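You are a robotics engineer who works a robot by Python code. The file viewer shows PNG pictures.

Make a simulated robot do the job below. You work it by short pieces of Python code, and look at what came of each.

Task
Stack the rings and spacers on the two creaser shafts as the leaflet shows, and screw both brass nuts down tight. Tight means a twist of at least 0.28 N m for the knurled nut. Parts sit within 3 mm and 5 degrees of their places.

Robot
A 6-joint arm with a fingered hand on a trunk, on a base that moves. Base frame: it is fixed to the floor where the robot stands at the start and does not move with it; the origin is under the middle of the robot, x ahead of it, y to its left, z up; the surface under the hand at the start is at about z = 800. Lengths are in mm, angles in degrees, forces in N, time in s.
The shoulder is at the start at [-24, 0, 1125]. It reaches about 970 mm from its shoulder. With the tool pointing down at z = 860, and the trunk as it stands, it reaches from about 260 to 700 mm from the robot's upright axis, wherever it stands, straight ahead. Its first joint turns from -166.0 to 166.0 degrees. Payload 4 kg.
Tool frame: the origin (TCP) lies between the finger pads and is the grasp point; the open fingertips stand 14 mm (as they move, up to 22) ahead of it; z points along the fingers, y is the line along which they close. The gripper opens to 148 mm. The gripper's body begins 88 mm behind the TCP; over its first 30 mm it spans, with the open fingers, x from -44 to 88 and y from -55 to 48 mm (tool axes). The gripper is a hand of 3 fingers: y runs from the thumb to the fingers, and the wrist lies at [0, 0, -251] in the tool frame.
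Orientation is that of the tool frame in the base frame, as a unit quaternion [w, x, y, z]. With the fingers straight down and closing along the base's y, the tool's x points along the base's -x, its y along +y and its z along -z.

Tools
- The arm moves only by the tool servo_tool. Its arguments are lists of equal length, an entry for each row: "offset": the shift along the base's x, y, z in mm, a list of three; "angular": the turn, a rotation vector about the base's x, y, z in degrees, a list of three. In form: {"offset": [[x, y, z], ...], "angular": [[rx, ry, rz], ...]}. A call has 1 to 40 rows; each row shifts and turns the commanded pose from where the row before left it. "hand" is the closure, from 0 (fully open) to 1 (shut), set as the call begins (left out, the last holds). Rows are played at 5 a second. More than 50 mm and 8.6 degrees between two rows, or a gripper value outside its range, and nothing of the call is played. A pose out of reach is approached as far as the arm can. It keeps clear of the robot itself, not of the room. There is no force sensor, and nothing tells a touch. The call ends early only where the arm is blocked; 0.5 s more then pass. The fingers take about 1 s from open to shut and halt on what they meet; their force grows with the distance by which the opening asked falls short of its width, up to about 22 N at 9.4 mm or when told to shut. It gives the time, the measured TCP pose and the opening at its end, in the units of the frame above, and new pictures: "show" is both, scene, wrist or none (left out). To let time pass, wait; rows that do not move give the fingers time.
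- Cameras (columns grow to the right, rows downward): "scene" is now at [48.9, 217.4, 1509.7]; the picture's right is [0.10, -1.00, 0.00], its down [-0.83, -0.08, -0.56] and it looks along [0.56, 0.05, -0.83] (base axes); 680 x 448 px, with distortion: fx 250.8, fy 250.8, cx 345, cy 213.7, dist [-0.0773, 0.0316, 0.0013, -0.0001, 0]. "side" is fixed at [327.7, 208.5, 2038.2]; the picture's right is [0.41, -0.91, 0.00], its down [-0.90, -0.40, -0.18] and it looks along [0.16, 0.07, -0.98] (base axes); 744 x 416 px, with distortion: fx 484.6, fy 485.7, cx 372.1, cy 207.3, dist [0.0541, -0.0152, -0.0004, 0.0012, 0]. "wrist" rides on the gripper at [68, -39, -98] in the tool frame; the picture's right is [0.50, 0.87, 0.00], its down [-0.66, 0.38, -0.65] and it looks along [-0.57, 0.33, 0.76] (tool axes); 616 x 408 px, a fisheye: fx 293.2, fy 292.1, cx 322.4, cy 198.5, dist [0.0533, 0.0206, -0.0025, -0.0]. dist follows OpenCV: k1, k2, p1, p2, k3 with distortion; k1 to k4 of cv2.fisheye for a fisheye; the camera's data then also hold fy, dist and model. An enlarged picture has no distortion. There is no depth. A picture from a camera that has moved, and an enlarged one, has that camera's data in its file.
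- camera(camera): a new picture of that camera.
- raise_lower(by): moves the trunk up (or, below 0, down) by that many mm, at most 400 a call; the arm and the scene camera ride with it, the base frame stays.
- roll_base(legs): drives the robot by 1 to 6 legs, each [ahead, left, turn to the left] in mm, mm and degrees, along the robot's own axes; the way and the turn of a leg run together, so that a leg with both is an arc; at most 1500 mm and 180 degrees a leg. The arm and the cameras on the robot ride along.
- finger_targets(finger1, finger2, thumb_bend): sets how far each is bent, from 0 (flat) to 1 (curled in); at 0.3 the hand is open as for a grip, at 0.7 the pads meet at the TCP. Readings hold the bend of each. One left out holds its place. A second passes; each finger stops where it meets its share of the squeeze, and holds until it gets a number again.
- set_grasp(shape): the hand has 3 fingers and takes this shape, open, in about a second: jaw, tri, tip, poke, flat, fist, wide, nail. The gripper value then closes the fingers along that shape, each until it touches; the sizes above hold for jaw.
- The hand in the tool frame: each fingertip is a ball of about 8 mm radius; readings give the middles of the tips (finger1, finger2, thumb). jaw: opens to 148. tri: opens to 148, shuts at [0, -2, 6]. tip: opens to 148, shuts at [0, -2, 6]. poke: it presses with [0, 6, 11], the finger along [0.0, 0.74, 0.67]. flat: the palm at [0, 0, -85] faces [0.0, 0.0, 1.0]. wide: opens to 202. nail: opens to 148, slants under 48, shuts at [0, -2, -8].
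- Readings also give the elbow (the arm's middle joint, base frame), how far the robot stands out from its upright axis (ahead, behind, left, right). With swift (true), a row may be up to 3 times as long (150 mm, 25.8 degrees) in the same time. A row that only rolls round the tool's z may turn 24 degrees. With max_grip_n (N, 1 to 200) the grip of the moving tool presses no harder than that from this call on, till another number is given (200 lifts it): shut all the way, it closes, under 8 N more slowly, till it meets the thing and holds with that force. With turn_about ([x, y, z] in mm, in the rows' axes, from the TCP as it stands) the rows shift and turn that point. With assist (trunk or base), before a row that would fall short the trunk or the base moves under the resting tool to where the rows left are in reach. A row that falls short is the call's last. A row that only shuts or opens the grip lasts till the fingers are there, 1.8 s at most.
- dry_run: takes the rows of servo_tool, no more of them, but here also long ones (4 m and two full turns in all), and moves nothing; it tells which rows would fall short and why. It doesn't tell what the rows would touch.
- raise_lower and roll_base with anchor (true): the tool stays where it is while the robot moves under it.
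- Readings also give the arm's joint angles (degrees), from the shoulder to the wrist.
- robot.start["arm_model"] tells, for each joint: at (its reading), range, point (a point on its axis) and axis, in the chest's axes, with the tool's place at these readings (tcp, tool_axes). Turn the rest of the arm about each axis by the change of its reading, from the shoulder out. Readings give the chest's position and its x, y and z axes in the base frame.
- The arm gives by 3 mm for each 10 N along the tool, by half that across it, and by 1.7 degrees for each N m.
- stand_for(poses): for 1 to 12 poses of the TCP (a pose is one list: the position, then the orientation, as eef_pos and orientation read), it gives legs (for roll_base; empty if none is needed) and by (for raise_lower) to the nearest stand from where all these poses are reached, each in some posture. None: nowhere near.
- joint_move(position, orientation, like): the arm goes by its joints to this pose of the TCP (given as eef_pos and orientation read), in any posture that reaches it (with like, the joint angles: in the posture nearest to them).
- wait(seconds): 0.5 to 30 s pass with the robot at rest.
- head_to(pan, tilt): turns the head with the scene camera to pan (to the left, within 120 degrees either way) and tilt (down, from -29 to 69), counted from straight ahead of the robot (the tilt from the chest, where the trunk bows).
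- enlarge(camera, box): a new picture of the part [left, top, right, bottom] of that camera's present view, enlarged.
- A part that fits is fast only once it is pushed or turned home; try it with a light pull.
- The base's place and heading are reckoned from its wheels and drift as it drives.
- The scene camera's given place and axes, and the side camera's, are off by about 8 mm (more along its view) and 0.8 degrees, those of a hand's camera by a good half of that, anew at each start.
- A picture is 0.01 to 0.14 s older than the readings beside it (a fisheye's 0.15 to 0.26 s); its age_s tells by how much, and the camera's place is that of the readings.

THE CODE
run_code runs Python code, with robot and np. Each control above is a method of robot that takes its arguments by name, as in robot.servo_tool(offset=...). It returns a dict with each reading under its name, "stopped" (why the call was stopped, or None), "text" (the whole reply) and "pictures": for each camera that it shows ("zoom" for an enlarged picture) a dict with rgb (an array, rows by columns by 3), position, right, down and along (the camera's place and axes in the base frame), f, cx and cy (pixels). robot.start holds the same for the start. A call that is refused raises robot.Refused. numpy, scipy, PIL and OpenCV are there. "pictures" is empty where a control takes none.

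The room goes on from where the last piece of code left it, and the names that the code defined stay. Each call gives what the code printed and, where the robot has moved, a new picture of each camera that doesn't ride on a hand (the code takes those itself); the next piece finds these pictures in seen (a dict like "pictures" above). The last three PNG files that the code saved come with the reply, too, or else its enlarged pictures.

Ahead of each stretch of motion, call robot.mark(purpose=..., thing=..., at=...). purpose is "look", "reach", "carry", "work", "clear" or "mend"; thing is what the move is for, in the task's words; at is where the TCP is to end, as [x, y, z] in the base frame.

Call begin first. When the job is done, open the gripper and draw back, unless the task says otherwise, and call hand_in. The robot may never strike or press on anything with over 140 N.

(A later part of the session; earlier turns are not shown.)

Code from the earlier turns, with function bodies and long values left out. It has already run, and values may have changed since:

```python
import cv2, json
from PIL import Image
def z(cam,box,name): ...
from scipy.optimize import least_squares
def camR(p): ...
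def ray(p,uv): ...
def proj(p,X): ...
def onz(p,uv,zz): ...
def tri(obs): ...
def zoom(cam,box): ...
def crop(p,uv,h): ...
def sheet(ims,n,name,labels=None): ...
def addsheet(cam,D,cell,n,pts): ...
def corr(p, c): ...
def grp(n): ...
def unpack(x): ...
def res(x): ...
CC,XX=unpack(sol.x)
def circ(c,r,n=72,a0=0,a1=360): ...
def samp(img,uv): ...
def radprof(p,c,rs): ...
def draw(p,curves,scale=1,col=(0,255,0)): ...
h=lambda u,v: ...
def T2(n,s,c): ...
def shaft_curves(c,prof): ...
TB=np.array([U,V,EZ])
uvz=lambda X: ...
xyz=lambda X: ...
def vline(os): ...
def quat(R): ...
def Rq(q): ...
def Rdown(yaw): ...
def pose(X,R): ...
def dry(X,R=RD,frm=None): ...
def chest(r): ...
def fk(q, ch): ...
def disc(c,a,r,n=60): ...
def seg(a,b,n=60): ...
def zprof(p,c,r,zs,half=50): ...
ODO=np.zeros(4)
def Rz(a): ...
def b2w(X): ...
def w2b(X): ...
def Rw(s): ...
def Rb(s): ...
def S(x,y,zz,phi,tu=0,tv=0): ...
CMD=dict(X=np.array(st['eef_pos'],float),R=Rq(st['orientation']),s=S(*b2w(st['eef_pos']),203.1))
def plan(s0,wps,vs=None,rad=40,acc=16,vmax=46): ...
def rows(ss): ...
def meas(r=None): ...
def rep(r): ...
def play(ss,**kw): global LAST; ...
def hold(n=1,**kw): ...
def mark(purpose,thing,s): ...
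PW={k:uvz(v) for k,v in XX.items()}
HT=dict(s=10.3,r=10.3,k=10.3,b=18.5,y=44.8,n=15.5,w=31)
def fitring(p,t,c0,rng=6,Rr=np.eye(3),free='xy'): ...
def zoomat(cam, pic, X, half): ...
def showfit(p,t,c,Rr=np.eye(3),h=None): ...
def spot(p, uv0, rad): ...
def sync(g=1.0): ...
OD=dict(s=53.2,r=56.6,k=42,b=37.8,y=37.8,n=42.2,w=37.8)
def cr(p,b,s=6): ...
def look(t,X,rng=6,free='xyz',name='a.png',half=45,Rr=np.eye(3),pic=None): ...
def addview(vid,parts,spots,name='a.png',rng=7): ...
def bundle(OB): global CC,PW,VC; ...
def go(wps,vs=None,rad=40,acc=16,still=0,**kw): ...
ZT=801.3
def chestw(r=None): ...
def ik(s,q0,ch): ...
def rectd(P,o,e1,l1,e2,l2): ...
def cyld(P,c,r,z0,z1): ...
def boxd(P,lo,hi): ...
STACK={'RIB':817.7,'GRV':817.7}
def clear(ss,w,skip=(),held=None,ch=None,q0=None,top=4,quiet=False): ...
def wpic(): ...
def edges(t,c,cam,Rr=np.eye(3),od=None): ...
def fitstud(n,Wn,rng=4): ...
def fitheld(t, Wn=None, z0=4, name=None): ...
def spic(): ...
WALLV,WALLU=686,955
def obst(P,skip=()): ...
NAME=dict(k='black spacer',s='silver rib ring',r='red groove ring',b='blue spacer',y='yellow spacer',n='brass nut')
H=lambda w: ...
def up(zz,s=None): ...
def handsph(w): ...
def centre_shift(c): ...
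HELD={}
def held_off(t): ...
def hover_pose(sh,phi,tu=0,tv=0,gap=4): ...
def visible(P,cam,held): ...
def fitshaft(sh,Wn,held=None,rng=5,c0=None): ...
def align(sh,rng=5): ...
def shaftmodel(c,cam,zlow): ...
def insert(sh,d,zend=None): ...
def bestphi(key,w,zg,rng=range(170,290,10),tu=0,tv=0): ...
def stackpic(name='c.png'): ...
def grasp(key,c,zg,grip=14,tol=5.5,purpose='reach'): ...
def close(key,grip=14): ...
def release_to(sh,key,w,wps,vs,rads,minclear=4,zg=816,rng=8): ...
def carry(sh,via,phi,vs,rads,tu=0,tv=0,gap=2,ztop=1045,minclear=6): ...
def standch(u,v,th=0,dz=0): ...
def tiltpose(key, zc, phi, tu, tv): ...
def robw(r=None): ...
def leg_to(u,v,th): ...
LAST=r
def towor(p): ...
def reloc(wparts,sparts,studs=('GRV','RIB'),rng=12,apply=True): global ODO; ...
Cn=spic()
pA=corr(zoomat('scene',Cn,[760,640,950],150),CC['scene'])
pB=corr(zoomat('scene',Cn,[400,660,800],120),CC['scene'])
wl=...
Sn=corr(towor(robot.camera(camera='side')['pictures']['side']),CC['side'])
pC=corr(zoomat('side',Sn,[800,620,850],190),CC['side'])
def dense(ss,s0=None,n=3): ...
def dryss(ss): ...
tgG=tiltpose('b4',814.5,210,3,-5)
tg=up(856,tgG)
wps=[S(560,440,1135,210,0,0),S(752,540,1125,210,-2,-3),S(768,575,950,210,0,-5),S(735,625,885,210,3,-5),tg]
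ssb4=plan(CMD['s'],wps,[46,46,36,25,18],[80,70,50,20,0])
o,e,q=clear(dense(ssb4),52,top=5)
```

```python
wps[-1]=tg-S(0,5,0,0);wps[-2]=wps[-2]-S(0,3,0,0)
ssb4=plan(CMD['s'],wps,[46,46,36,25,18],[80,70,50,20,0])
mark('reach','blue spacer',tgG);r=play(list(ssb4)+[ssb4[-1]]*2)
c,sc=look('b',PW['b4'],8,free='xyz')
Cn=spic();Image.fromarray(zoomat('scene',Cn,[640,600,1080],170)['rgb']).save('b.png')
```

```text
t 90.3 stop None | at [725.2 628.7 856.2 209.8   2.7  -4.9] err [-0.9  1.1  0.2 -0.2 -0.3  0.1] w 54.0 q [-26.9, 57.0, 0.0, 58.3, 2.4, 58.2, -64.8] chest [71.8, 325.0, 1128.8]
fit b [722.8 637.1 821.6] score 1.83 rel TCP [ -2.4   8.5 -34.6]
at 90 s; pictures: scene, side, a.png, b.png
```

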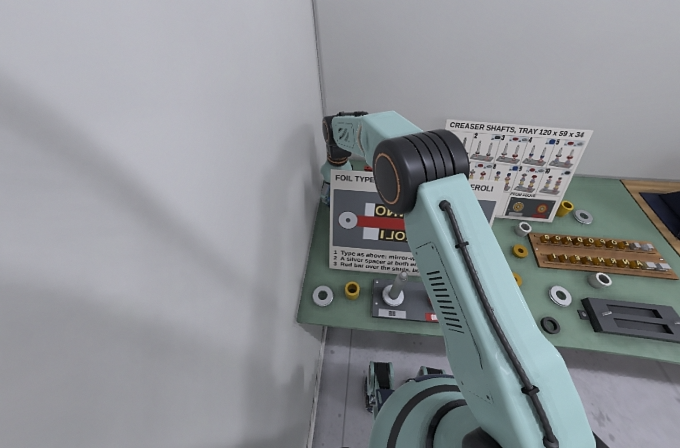

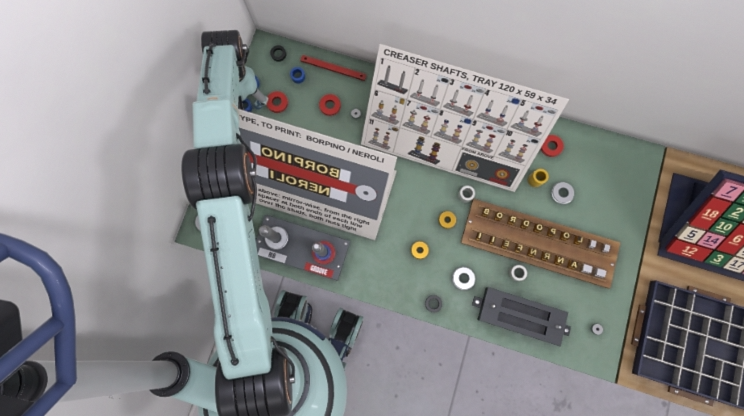

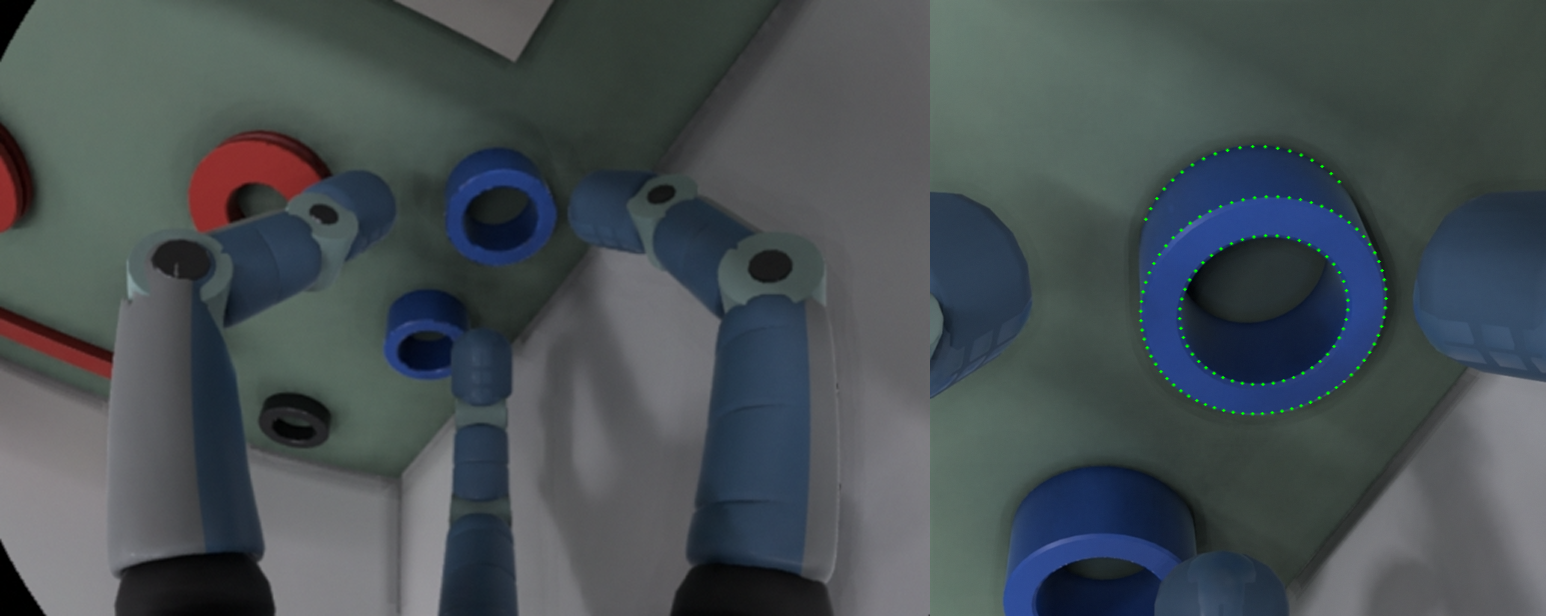

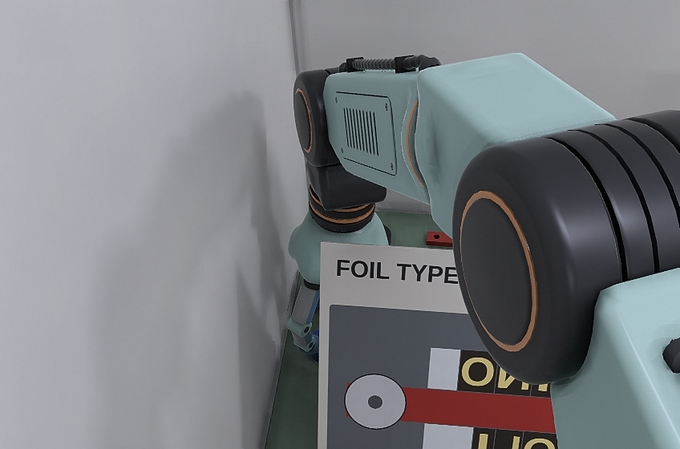

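```python
Wn=wpic()
for n in['b2','k4','r2']:
    pc=corr(zoomat('wrist',Wn,PW[n],42),CC['wrist']);c_,sc_=fitring(pc,n[0],PW[n],7);print(n,(c_-PW[n]).round(1),round(sc_,2))
for uv in[(740,50),(660,160),(402,476),(250,448),(515,62)]: print(onz(Wn,np.array(uv)/1.51,ZT)[0])
grasp('b4',c-[0,1.5,0],820)
```

```text
b2 [-0.5  4.5  0. ] 1.53
k4 [-0.6  4.7  0. ] 1.85
r2 [-1.3  4.1  0. ] 1.19
[627.57 684.67 801.3 ]
[679.23 686.16 801.3 ]
[941.93 687.99 801.3 ]
[953.75 580.63 801.3 ]
[677.25 618.25 801.3 ]
t 91.7 stop None | at [724.7 636.5 820.5 209.8   2.7  -4.9] err [-0.1  2.4  0.6 -0.2 -0.3  0.1] w 54.0 q [-27.3, 61.0, 0.0, 56.4, 2.4, 56.1, -64.5] chest [71.9, 325.0, 1128.8]
fit b [721.9 637.3 820.1] score 1.87 rel TCP [-2.8  0.8 -0.4]
off [-1.69  0.33]
t 93.1 stop None | at [724.6 636.4 820.6 209.7   2.6  -4.9] err [-0.3  2.3  0.7 -0.3 -0.4  0.1] w 32.4 q [-27.3, 61.0, 0.0, 56.4, 2.4, 56.0, -64.5] chest [71.9, 325.0, 1128.8]
[[21.8, 12.8, 5.7], [-20.6, 12.1, 4.6], [0.0, -23.3, 6.1]]
held b rel TCP (world axes) [-3.   1.1  0.2] tool axes [3.  1.1 0. ] lean u,v [0.8 0.1] score 1.93
at 93 s; pictures: scene, side, a.png, b.png
```

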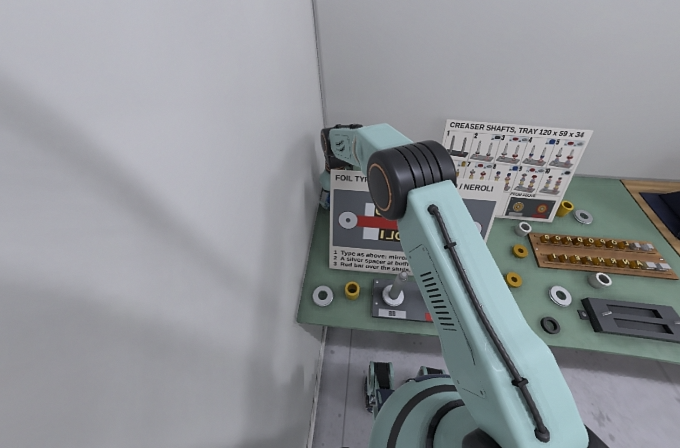

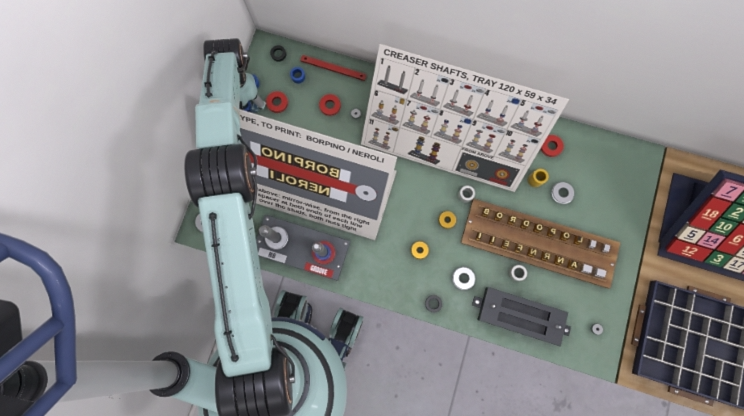

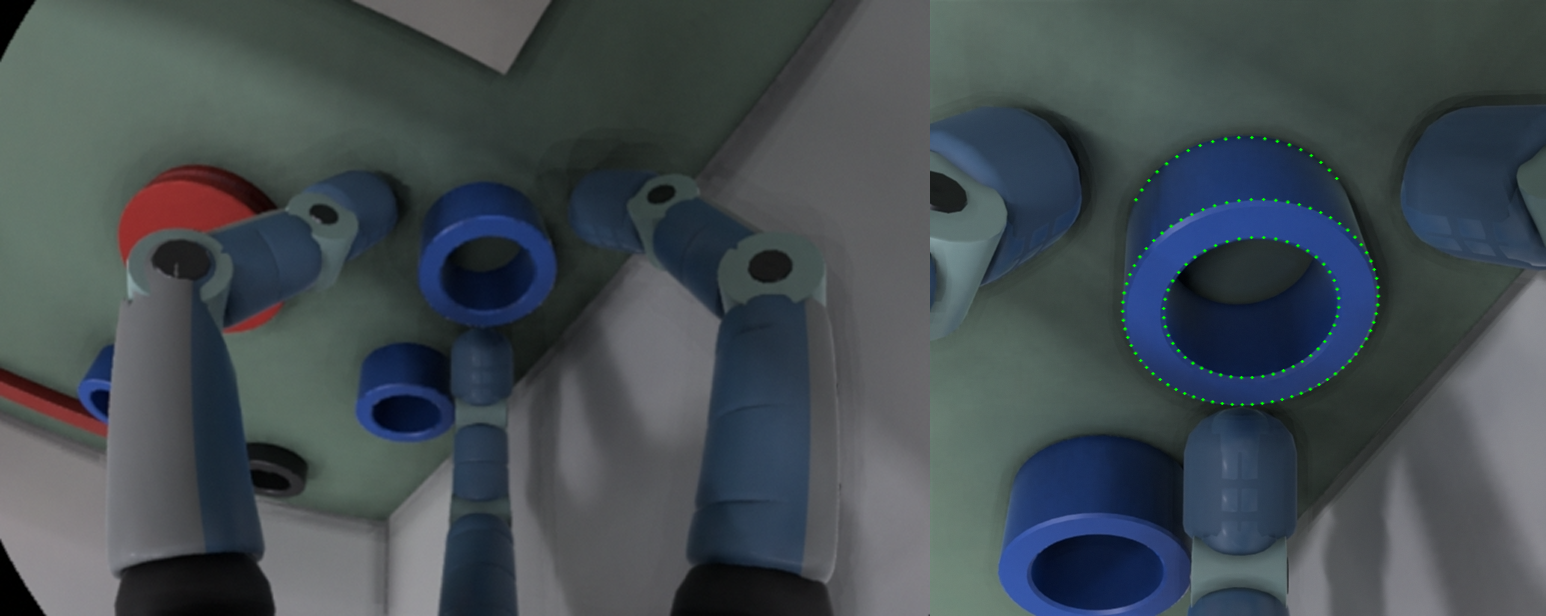

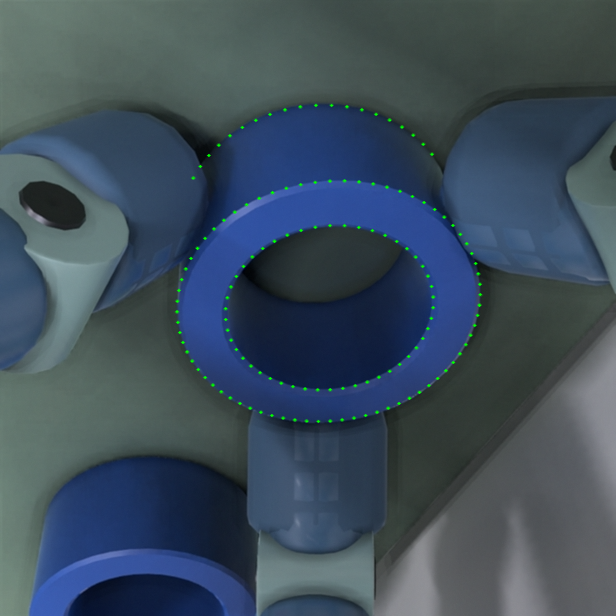

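```python
for n in['b2','b3','k4','r2','r3']: PW[n]=PW[n]+[-.8,3.8,0]
WALLV=688
via=[up(850)-S(0,3,0,0),S(738,618,890,210,3,-5),S(768,575,950,210,0,-5),S(752,540,1130,210,-2,-4),S(560,460,1135,210,1,-5)]
d,ok=carry('RIB',via,210,[12,25,36,46,46],[15,20,50,70,80],tu=3,tv=-5,gap=2,ztop=1060)
```

```text
clear [('wallL', (15.0, 'body')), ('b2', (22.0, 'f150')), ('foil', (29.0, 'cam')), ('r2', (29.0, 'f270'))] ikerr 0.2 qend [-20.  -9.   0. 132.   4.  51. -73.] elbow range 54.0 132.0
clear [('GRV', (34.0, 'f270')), ('foil', (75.0, 'f150')), ('plate', (83.0, 'tip270')), ('y1', (95.0, 'tip150'))] ikerr 0.0 qend [-19.   9.   0. 142.   8.  24. -79.] elbow range 137.0 142.0
t 98.6 stop None | at [ 421.1  431.  1013.3  210.1    2.9   -4.9] err [ 1.6  1.4  0.   0.1 -0.1  0.1] w 33.0 q [-20.1, -4.7, 0.0, 136.5, 4.5, 42.3, -73.8] chest [71.9, 325.0, 1128.8]
held b rel TCP (world axes) [-2.9  1.   1.9] tool axes [ 3.   1.2 -1.7] lean u,v [ 1.  -1.2] score 1.8
stud [413.8 431.6 993. ] 0.85 stud-ring [ -4.2  -0.6 -13. ]
ok True
at 99 s; pictures: scene, side, a.png
```

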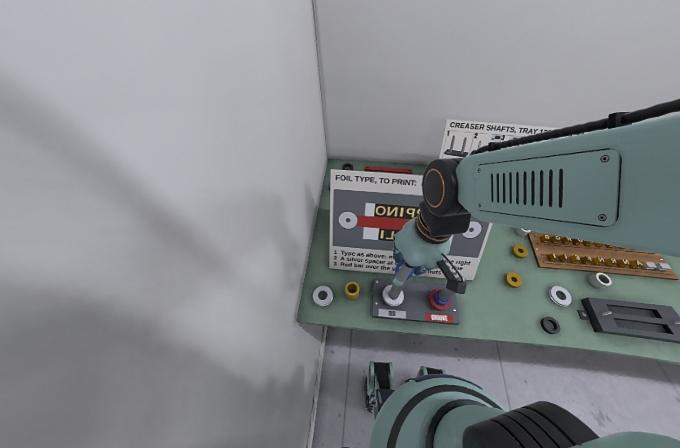

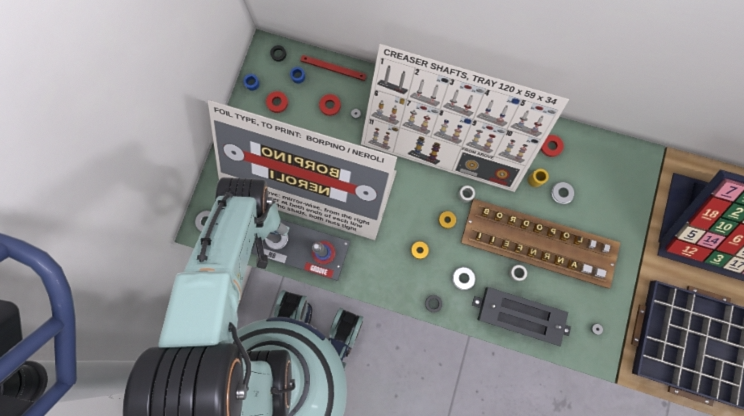

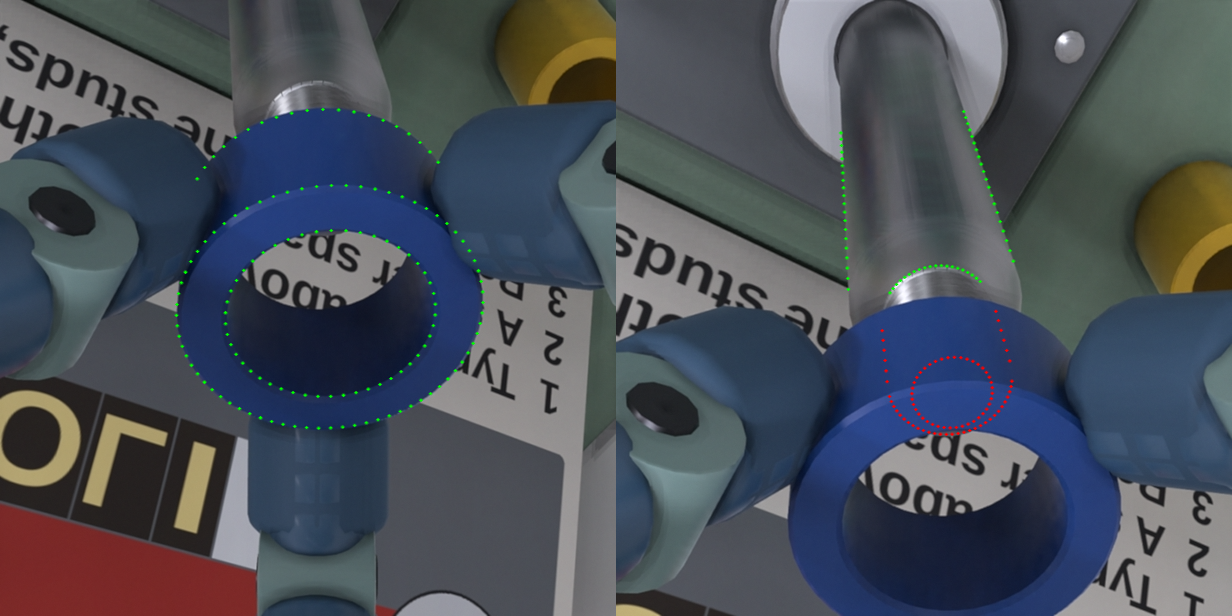

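```python
insert('RIB',d*0.92,zend=920)
for key in('r2','r3'):
    print(key);bestphi(key,76,816,range(180,320,15))
print('s1');bestphi('s1',72,816,range(195,230,5),tv=0)
bestphi('s1',72,816,range(315,345,5),tv=0)
```

```text
t 100.9 stop None | at [415.3 430.2 919.7 210.1   2.9  -4.9] err [-0.4  1.1 -0.3  0.1 -0.1  0.1] w 33.0 q [-19.5, 8.5, 0.0, 142.2, 7.7, 23.4, -78.3] chest [72.0, 325.0, 1128.8]
[[20.7, 13.3, 5.0], [-21.0, 11.5, 5.2], [-0.4, -22.1, 6.1]]
r2
180 clear [('b3', (12.0, 'f150')), ('foil', (33.0, 'fore')), ('b2', (39.0, 'f30'))] ikerr 0.2 qend [-22.  61.   0.  56.  -3.  56. -37.] elbow range 56.0 57.0
195 clear [('b3', (25.0, 'f150')), ('foil', (33.0, 'fore')), ('foilbase', (34.0, 'f30'))] ikerr 0.2 qend [-22.  61.   0.  56.  -3.  56. -52.] elbow range 56.0 57.0
210 clear [('foilbase', (26.0, 'f30')), ('b2', (27.0, 'f150')), ('foil', (33.0, 'fore'))] ikerr 0.2 qend [-22.  61.   0.  56.  -3.  56. -67.] elbow range 56.0 57.0
225 clear [('b2', (13.0, 'f150')), ('foilbase', (22.0, 'f30')), ('foil', (33.0, 'fore'))] ikerr 0.2 qend [-22.  61.   0.  56.  -3.  56. -82.] elbow range 56.0 57.0
240 clear [('b2', (3.0, 'f150')), ('foilbase', (20.0, 'f30')), ('b3', (32.0, 'f270'))] ikerr 0.2 qend [-22.  61.   0.  56.  -3.  56. -97.] elbow range 56.0 57.0
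255 clear [('b2', (2.0, 'f150')), ('b3', (18.0, 'f270')), ('foilbase', (22.0, 'f30'))] ikerr 0.2 qend [ -22.   61.    0.   56.   -3.   56. -112.] elbow range 56.0 57.0
270 clear [('b3', (7.0, 'f270')), ('b2', (10.0, 'f150')), ('foilbase', (26.0, 'f30'))] ikerr 0.2 qend [ -22.   61.    0.   56.   -3.   56. -127.] elbow range 56.0 57.0
285 clear [('b3', (5.0, 'f270')), ('b2', (23.0, 'f150')), ('foil', (33.0, 'fore'))] ikerr 0.2 qend [ -22.   61.    0.   56.   -3.   56. -142.] elbow range 56.0 57.0
300 clear [('b3', (12.0, 'f270')), ('foil', (33.0, 'fore')), ('b2', (39.0, 'f150'))] ikerr 0.2 qend [ -22.   61.    0.   56.   -3.   56. -157.] elbow range 56.0 57.0
315 clear [('b3', (25.0, 'f270')), ('foil', (33.0, 'fore')), ('foilbase', (34.0, 'f150'))] ikerr 0.2 qend [ -22.   61.    0.   56.   -3.   56. -172.] elbow range 56.0 57.0
r3
180 clear [('nut', (15.0, 'f270')), ('bar', (28.0, 'f150')), ('leaf', (41.0, 'f270'))] ikerr 0.2 qend [-10.  60.   0.  58.  -2.  55. -50.] elbow range 58.0 58.0
195 clear [('nut', (3.0, 'f270')), ('bar', (30.0, 'f150')), ('leaf', (35.0, 'f270'))] ikerr 0.2 qend [-10.  60.   0.  58.  -2.  55. -65.] elbow range 58.0 58.0
210 clear [('nut', (-1.0, 'f270')), ('leaf', (32.0, 'f270')), ('bar', (35.0, 'f150'))] ikerr 0.2 qend [-10.  60.   0.  58.  -2.  55. -80.] elbow range 58.0 58.0
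225 clear [('nut', (4.0, 'f270')), ('leaf', (37.0, 'f270')), ('b3', (38.0, 'f150'))] ikerr 0.2 qend [-10.  60.   0.  58.  -2.  55. -95.] elbow range 58.0 58.0
240 clear [('nut', (16.0, 'f270')), ('leaf', (27.0, 'cam')), ('b3', (32.0, 'f150'))] ikerr 0.2 qend [ -10.   60.    0.   58.   -2.   55. -110.] elbow range 58.0 58.0
255 clear [('leaf', (11.0, 'cam')), ('nut', (30.0, 'f270')), ('b3', (33.0, 'f150'))] ikerr 0.2 qend [ -10.   60.    0.   58.   -2.   55. -125.] elbow range 58.0 58.0
270 clear [('leaf', (6.0, 'cam')), ('bar', (35.0, 'f270')), ('b3', (42.0, 'f150'))] ikerr 0.2 qend [ -10.   60.    0.   58.   -2.   55. -140.] elbow range 58.0 58.0
285 clear [('leaf', (10.0, 'cam')), ('nut', (29.0, 'f30')), ('bar', (30.0, 'f270'))] ikerr 0.2 qend [ -10.   60.    0.   58.   -2.   55. -155.] elbow range 58.0 58.0
300 clear [('nut', (15.0, 'f30')), ('leaf', (18.0, 'cam')), ('bar', (28.0, 'f270'))] ikerr 0.2 qend [ -10.   60.    0.   58.   -2.   55. -170.] elbow range 58.0 58.0
315 clear [('nut', (3.0, 'f30')), ('bar', (30.0, 'f270')), ('leaf', (35.0, 'f30'))] ikerr 44.7 qend [ -10.   60.    0.   58.   -2.   55. -172.] elbow range 58.0 58.0
s1
195 clear [('wallL', (7.0, 'f30')), ('y1', (7.0, 'f270')), ('foil', (29.0, 'f150'))] ikerr 0.0 qend [-49.  35.   0. 123. -20.  17.  -8.] elbow range 123.0 124.0
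200 clear [('y1', (2.0, 'f270')), ('wallL', (11.0, 'f30')), ('foil', (33.0, 'f150'))] ikerr 0.2 qend [-49.  35.   0. 123. -20.  17. -13.] elbow range 123.0 124.0
205 clear [('y1', (-3.0, 'f270')), ('wallL', (16.0, 'f30')), ('foil', (37.0, 'f150'))] ikerr 0.1 qend [-49.  35.   0. 123. -20.  17. -18.] elbow range 123.0 124.0
210 clear [('y1', (-7.0, 'f270')), ('wallL', (16.0, 'body')), ('foil', (41.0, 'f150'))] ikerr 0.0 qend [-49.  35.   0. 123. -20.  17. -23.] elbow range 123.0 124.0
215 clear [('y1', (-9.0, 'f270')), ('wallL', (16.0, 'f150')), ('foil', (45.0, 'f150'))] ikerr 0.0 qend [-49.  35.   0. 123. -20.  17. -28.] elbow range 123.0 124.0
220 clear [('y1', (-9.0, 'f270')), ('wallL', (11.0, 'f150')), ('foil', (49.0, 'f150'))] ikerr 0.0 qend [-49.  35.   0. 123. -20.  17. -33.] elbow range 123.0 124.0
225 clear [('y1', (-9.0, 'f270')), ('wallL', (7.0, 'f150')), ('foil', (53.0, 'f150'))] ikerr 0.1 qend [-49.  35.   0. 123. -20.  17. -38.] elbow range 123.0 124.0
315 clear [('wallL', (7.0, 'f150')), ('y1', (7.0, 'f30')), ('foil', (29.0, 'f270'))] ikerr 0.0 qend [ -49.   35.    0.  123.  -20.   17. -128.] elbow range 123.0 124.0
320 clear [('y1', (2.0, 'f30')), ('wallL', (11.0, 'f150')), ('foil', (33.0, 'f270'))] ikerr 0.0 qend [ -49.   35.    0.  123.  -20.   17. -133.] elbow range 123.0 124.0
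325 clear [('y1', (-3.0, 'f30')), ('wallL', (16.0, 'f150')), ('foil', (37.0, 'f270'))] ikerr 0.1 qend [ -49.   35.    0.  123.  -20.   17. -138.] elbow range 123.0 124.0
330 clear [('y1', (-7.0, 'f30')), ('wallL', (16.0, 'body')), ('foil', (41.0, 'f270'))] ikerr 0.0 qend [ -49.   35.    0.  123.  -20.   17. -143.] elbow range 123.0 124.0
335 clear [('y1', (-9.0, 'f30')), ('wallL', (16.0, 'f270')), ('foil', (42.0, 'cam'))] ikerr 0.0 qend [ -49.   35.    0.  123.  -20.   17. -148.] elbow range 123.0 124.0
340 clear [('y1', (-9.0, 'f30')), ('wallL', (11.0, 'f270')), ('foil', (40.0, 'cam'))] ikerr 0.1 qend [ -49.   35.    0.  123.  -20.   17. -153.] elbow range 123.0 124.0
at 101 s; pictures: scene, side, b.png
```

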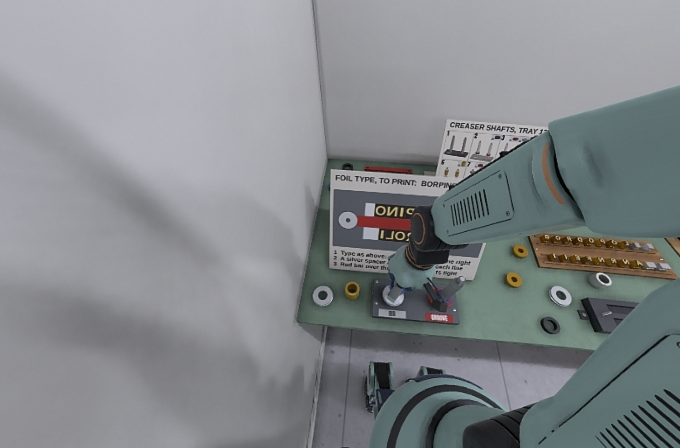

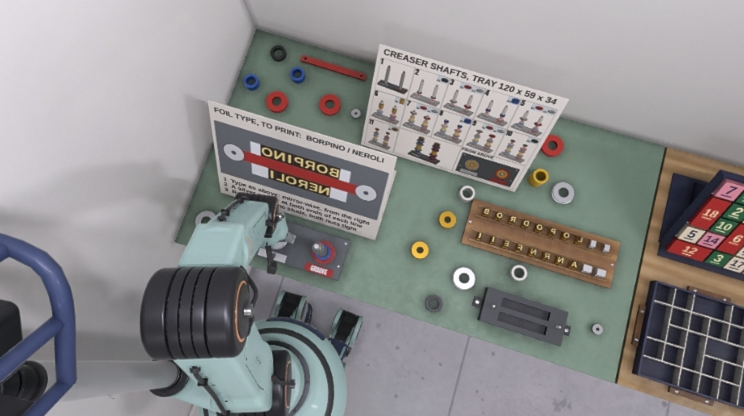

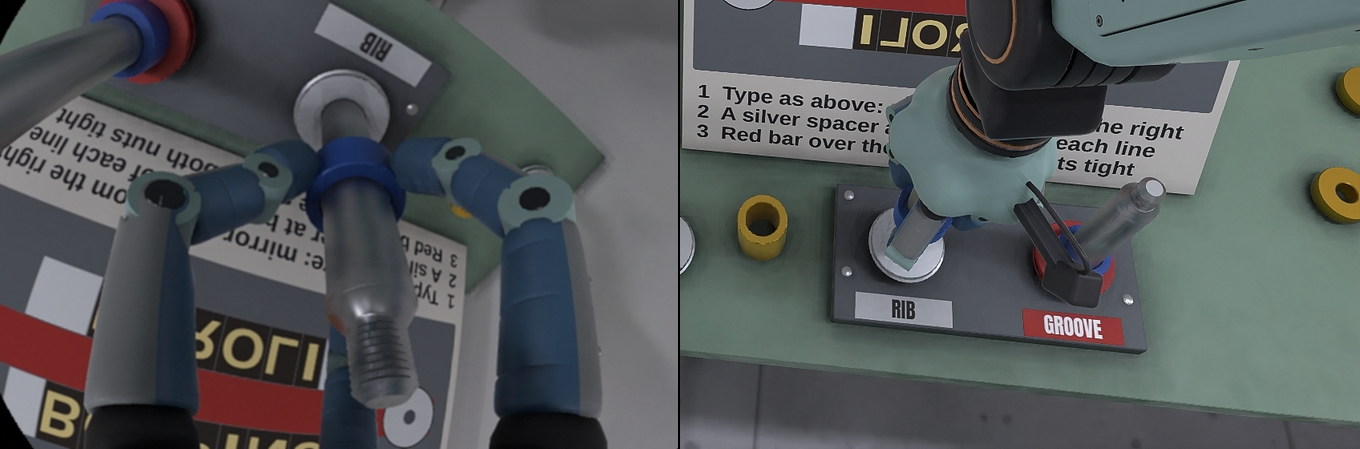

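```python
def release_to(sh,key,w,wps,vs,rads,minclear=4,zg=816,rng=8):
    t=HELD['t'];ss=plan(CMD['s'],wps,vs,rads);STACK[sh]+=HT[t]
    o,e,q=clear(dense(ss)[3:],w);dr=dryss(ss)
    if o[0][1][0]<minclear or e>1 or not dr.startswith('every'): STACK[sh]-=HT[t];print(dr);raise RuntimeError('not clear')
    wr=max(w,OD[t]+20);mark('clear',NAME[t],wps[0]);hold(1,hand=H(wr))
    mark('reach',NAME[key[0]],up(zg,wps[-1]));play(list(ss)+[ss[-1]]*2,**({} if wr==w else dict(hand=H(w))))
    c,sc=look(key[0],PW[key]-[0,0,1],rng,free='xyz');stackpic('c.png');return c,sc
k=PW['r2'];tg=S(k[0]+1,k[1]-1,845,203)
c,sc=release_to('RIB','r2',76,[up(1075),S(560,485,1140,208),S(760,545,1125,205,-2,0),S(772,557,950,203),tg],[36,46,46,40,25],[40,80,70,50,0],minclear=12)
```

```text
clear [('r2', (22.0, 'tip30')), ('RIB', (23.0, 'tip150')), ('GRV', (27.0, 'f270')), ('foil', (29.0, 'cam'))] ikerr 0.3 qend [-22.  58.   0.  57.  -3.  58. -60.] elbow range 49.0 142.0
t 102.2 stop None | at [414.9 430.3 920.  210.1   2.9  -4.9] err [-0.8  1.2  0.   0.1 -0.1  0.1] w 75.9 q [-19.5, 8.5, 0.0, 142.2, 7.7, 23.5, -78.2] chest [71.8, 325.0, 1128.8]
t 107.5 stop None | at [761.6 557.4 844.8 202.9  -0.1   0.2] err [-2.  -1.2 -0.2 -0.1 -0.1  0.2] w 76.1 q [-22.1, 58.4, 0.0, 56.6, -3.7, 58.0, -59.5] chest [71.8, 325.0, 1128.8]
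fit r [761.5 560.1 813.2] score 1.97 rel TCP [ -0.2   2.7 -31.6]
at 108 s; pictures: scene, side, a.png, c.png
```

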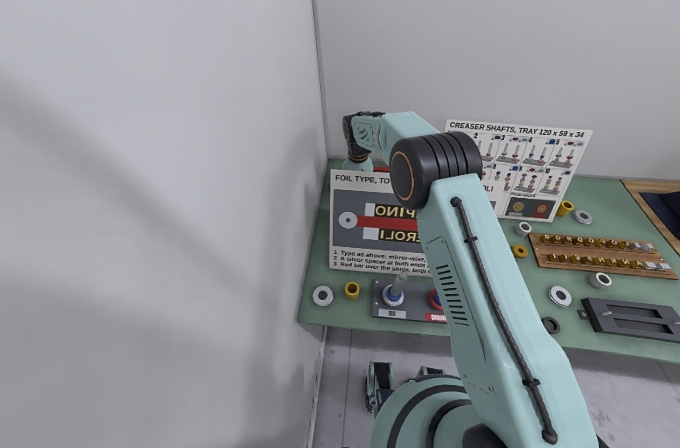

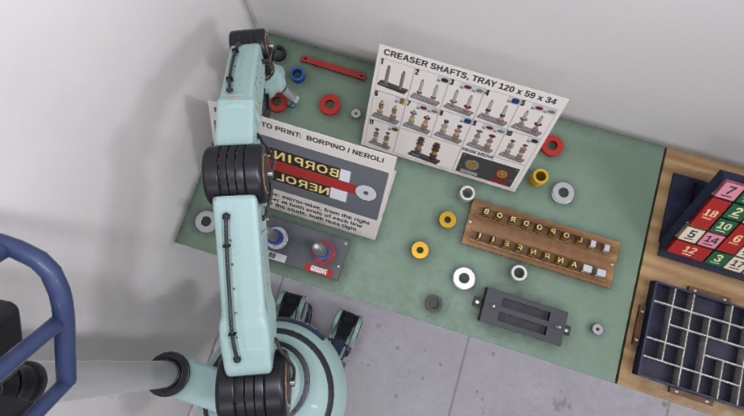

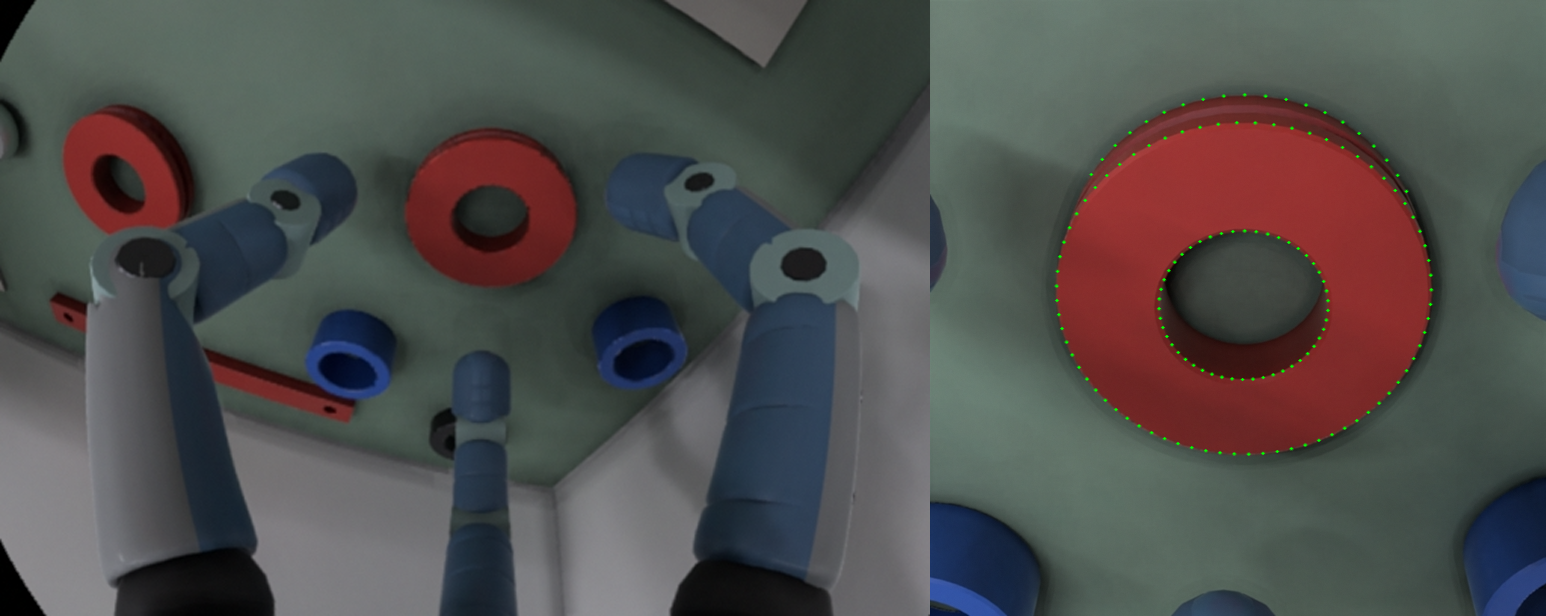

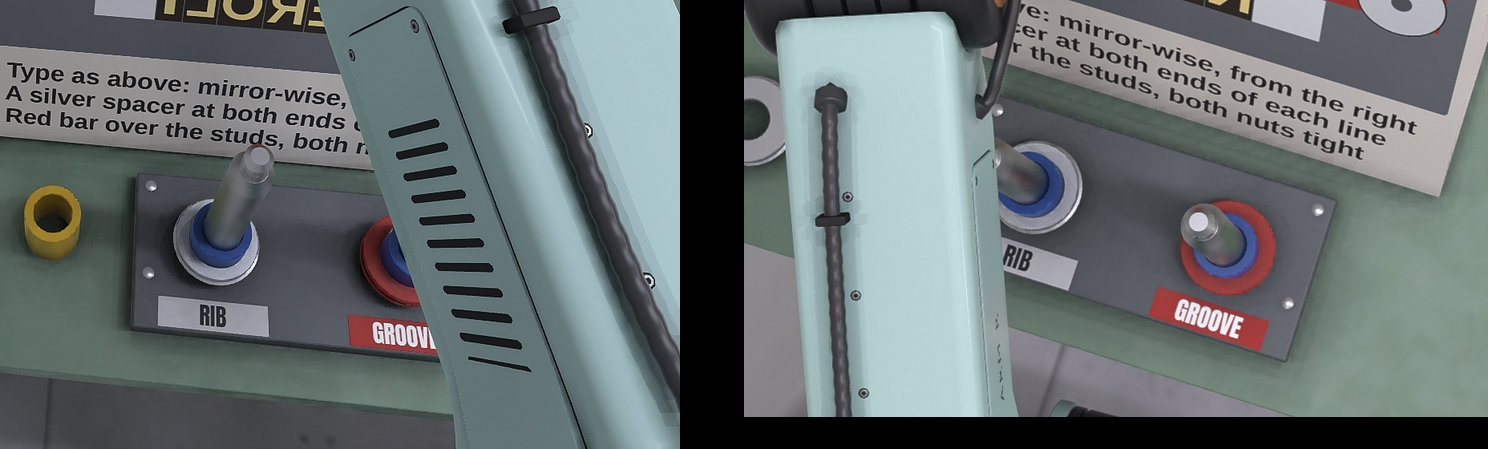

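```python
Wn=wpic()
for n in['b2','b3','r3']:
    pc=corr(zoomat('wrist',Wn,PW[n],42),CC['wrist']);c_,sc_=fitring(pc,n[0],PW[n],5);print(n,(c_-PW[n]).round(1),round(sc_,2))
for uv in[(555,486),(420,468),(620,428),(860,180),(53,297),(353,402)]: print(onz(Wn,np.array(uv)/1.51,ZT)[0])
if grasp('r2',c,816):
    for zz in(918,930,945): print(zz,dryss(np.array([S(600,450,1135,203),S(414,306,1050,203),S(414,306,zz,203)])))
```

```text
b2 [-0.1  1.7  0. ] 1.65
b3 [0.6 0.6 0. ] 1.9
r3 [-0.9  0.8  0. ] 1.78
[944.31 687.64 801.3 ]
[956.06 592.48 801.3 ]
[863.64 685.83 801.3 ]
[685.56 688.69 801.3 ]
[898.33 350.31 801.3 ]
[899.94 537.63 801.3 ]
t 108.8 stop None | at [763.3 562.1 815.2 202.9  -0.2   0.3] err [-1.1  1.3 -0.9 -0.1 -0.2  0.3] w 76.1 q [-22.3, 61.6, 0.0, 55.2, -3.8, 56.2, -59.2] chest [71.7, 325.0, 1128.8]
fit r [762.2 558.7 812. ] score 2.0 rel TCP [-1.1 -3.3 -3.2]
off [-0.1  -3.94]
t 110.5 stop None | at [763.2 562.  814.8 202.9  -0.1   0.2] err [-1.2  1.2 -1.3 -0.1 -0.1  0.2] w 52.1 q [-22.3, 61.6, 0.0, 55.2, -3.8, 56.2, -59.3] chest [71.8, 325.0, 1128.8]
[[30.3, 17.0, 4.2], [-30.5, 17.0, 4.6], [0.2, -30.0, 4.8]]
held r rel TCP (world axes) [-0.4 -0.6 -2.3] tool axes [ 0.4 -0.6  2.3] lean u,v [ 0.2 -0.1] score 1.83
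918 would fall short: row 3 (row 3: joint 3 at its end (1 is at the shoulder); short by 12.0 mm and 0.0 degrees; the last pose is in reach with the trunk moved by -50.0 mm; with assist the robot looks for a place from which the rows are in reach)
930 every row is in reach
945 every row is in reach
at 111 s; pictures: scene, side, a.png, b.png
```

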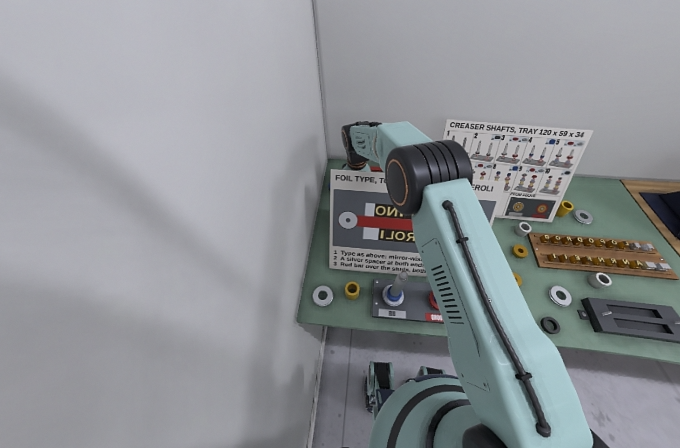

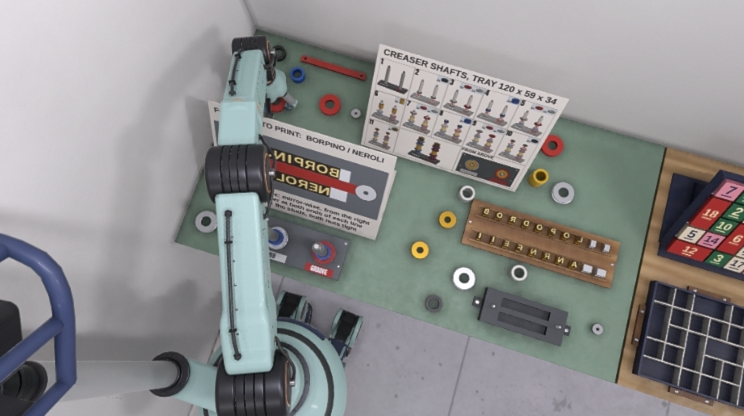

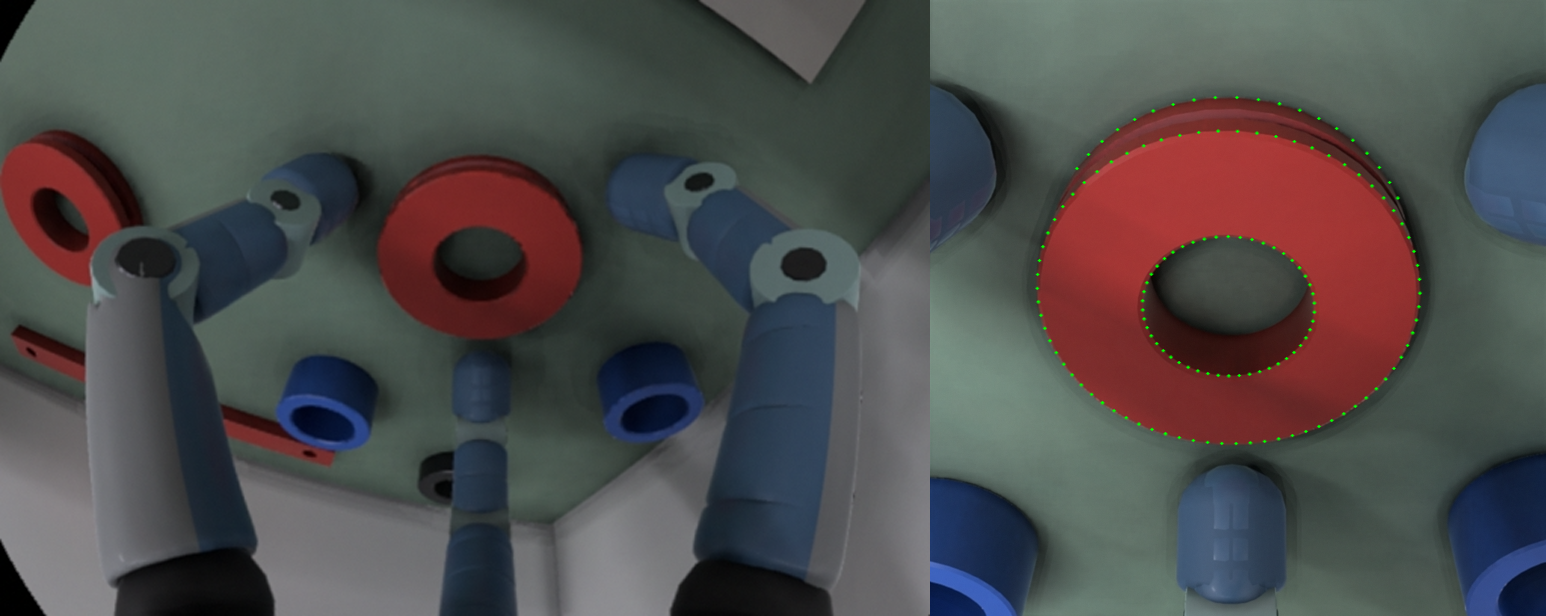

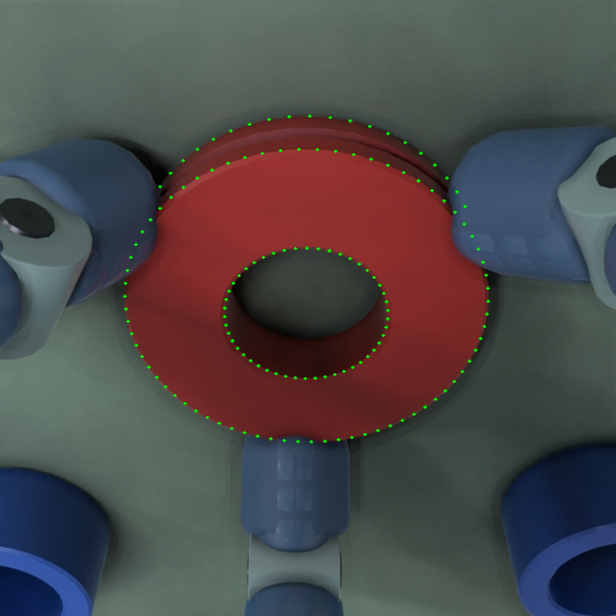

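```python
def carry(sh,via,phi,vs,rads,tu=0,tv=0,gap=2,ztop=1045,minclear=6,zend=None,bias=(0,0)):
    t=HELD['t'];tg=hover_pose(sh,phi,tu,tv,gap)+S(bias[0],bias[1],0,0);zend=zend or max(918,STACK[sh]+HELD['off'][2]+HT[t]+3)
    wps=list(via)+[up(max(ztop,tg[2]+25),tg),tg]
    ss=plan(CMD['s'],wps,list(vs)+[46,14],list(rads)+[30,0]);o,e,q=clear([s for s in dense(ss)[3:] if np.linalg.norm((s-tg)[:2])>5],OD[t],held=t);o2,e2,q=clear([tg,up(zend,tg)],OD[t],skip=[sh],q0=q)
    dr=dryss(np.vstack([ss,up(zend,tg)]))
    if min(o[0][1][0],o2[0][1][0])<minclear or max(e,e2)>1 or not dr.startswith('every'): print(dr);raise RuntimeError('not clear')
    mark('carry',NAME[t],up(zend,tg));play(list(ss)+[ss[-1]]*2)
    d,sc,Rr=align(sh);lean=np.degrees(np.arccos(Rr[2,2]))
    ok=sc>0.65 and np.linalg.norm(d)<5 and lean<3;print('ok',ok);return d,ok
PW['b2']+=[0,1,0]
via=[up(850),S(772,557,950,203),S(760,530,1130,205,-2,0),S(560,400,1135,210)]
d,ok=carry('GRV',via,215,[12,36,46,46],[20,50,70,80],gap=3,ztop=1060,zend=942,bias=(-1,0))
if ok: insert('GRV',d,zend=942)
bestphi('s3',76,816,range(225,275,10))
```

```text
clear [('foil', (29.0, 'cam')), ('b2', (39.0, 'f150')), ('b3', (39.0, 'f150')), ('GRV', (44.0, 'held'))] ikerr 0.3 qend [  0. -15.   0. 138.   0.  49. -95.] elbow range 50.0 138.0
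clear [('RIB', (76.0, 'f150')), ('foil', (89.0, 'f150')), ('plate', (110.0, 'tip30')), ('foilbase', (130.0, 'tip150'))] ikerr 0.1 qend [  1.   1.   0. 146.   0.  25. -96.] elbow range 142.0 146.0
t 115.9 stop None | at [ 413.1  307.2 1007.5  214.8    0.     0.2] err [-2.   0.6 -1.6 -0.2  0.   0.2] w 52.0 q [0.6, -9.9, 0.0, 142.7, -0.2, 39.5, -95.7] chest [71.8, 325.0, 1128.8]
held r rel TCP (world axes) [-2.   0.5 -0.8] tool axes [1.9 0.7 0.8] lean u,v [-0.1  0.1] score 1.79
stud [415.5 308.4 993. ] 0.95 stud-ring [ 4.4  0.6 -8.3]
ok True
t 117.9 stop None | at [417.3 307.4 942.2 214.9   0.3   0.2] err [-2.2  0.2  0.2 -0.1  0.3  0.2] w 50.5 q [0.3, 1.4, 0.0, 145.6, -0.4, 25.6, -95.1] chest [69.5, 324.4, 1130.0]
[[30.3, 15.5, 5.0], [-27.9, 17.0, 4.4], [0.2, -32.3, 6.1]]
225 clear [('chase', (6.0, 'f270')), ('k3', (19.0, 'f30')), ('wood', (33.0, 'f150'))] ikerr 0.3 qend [  47.   41.    0.  108.   12.   27. -163.] elbow range 108.0 108.0
235 clear [('chase', (17.0, 'f270')), ('k3', (26.0, 'f30')), ('ear', (31.0, 'tip30'))] ikerr 4.8 qend [  47.   41.    0.  108.   12.   27. -172.] elbow range 108.0 108.0
245 clear [('ear', (23.0, 'f30')), ('chase', (26.0, 'f270')), ('k3', (35.0, 'f30'))] ikerr 39.7 qend [  47.   41.    0.  108.   12.   27. -172.] elbow range 108.0 108.0
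255 clear [('ear', (14.0, 'f30')), ('wood', (31.0, 'f270')), ('chase', (33.0, 'f30'))] ikerr 74.5 qend [  47.   41.    0.  108.   12.   27. -172.] elbow range 108.0 108.0
265 clear [('ear', (7.0, 'f30')), ('chase', (23.0, 'f30')), ('wood', (24.0, 'f270'))] ikerr 109.4 qend [  47.   41.    0.  108.   12.   27. -172.] elbow range 108.0 108.0
at 118 s; pictures: scene, side, a.png, b.png
```

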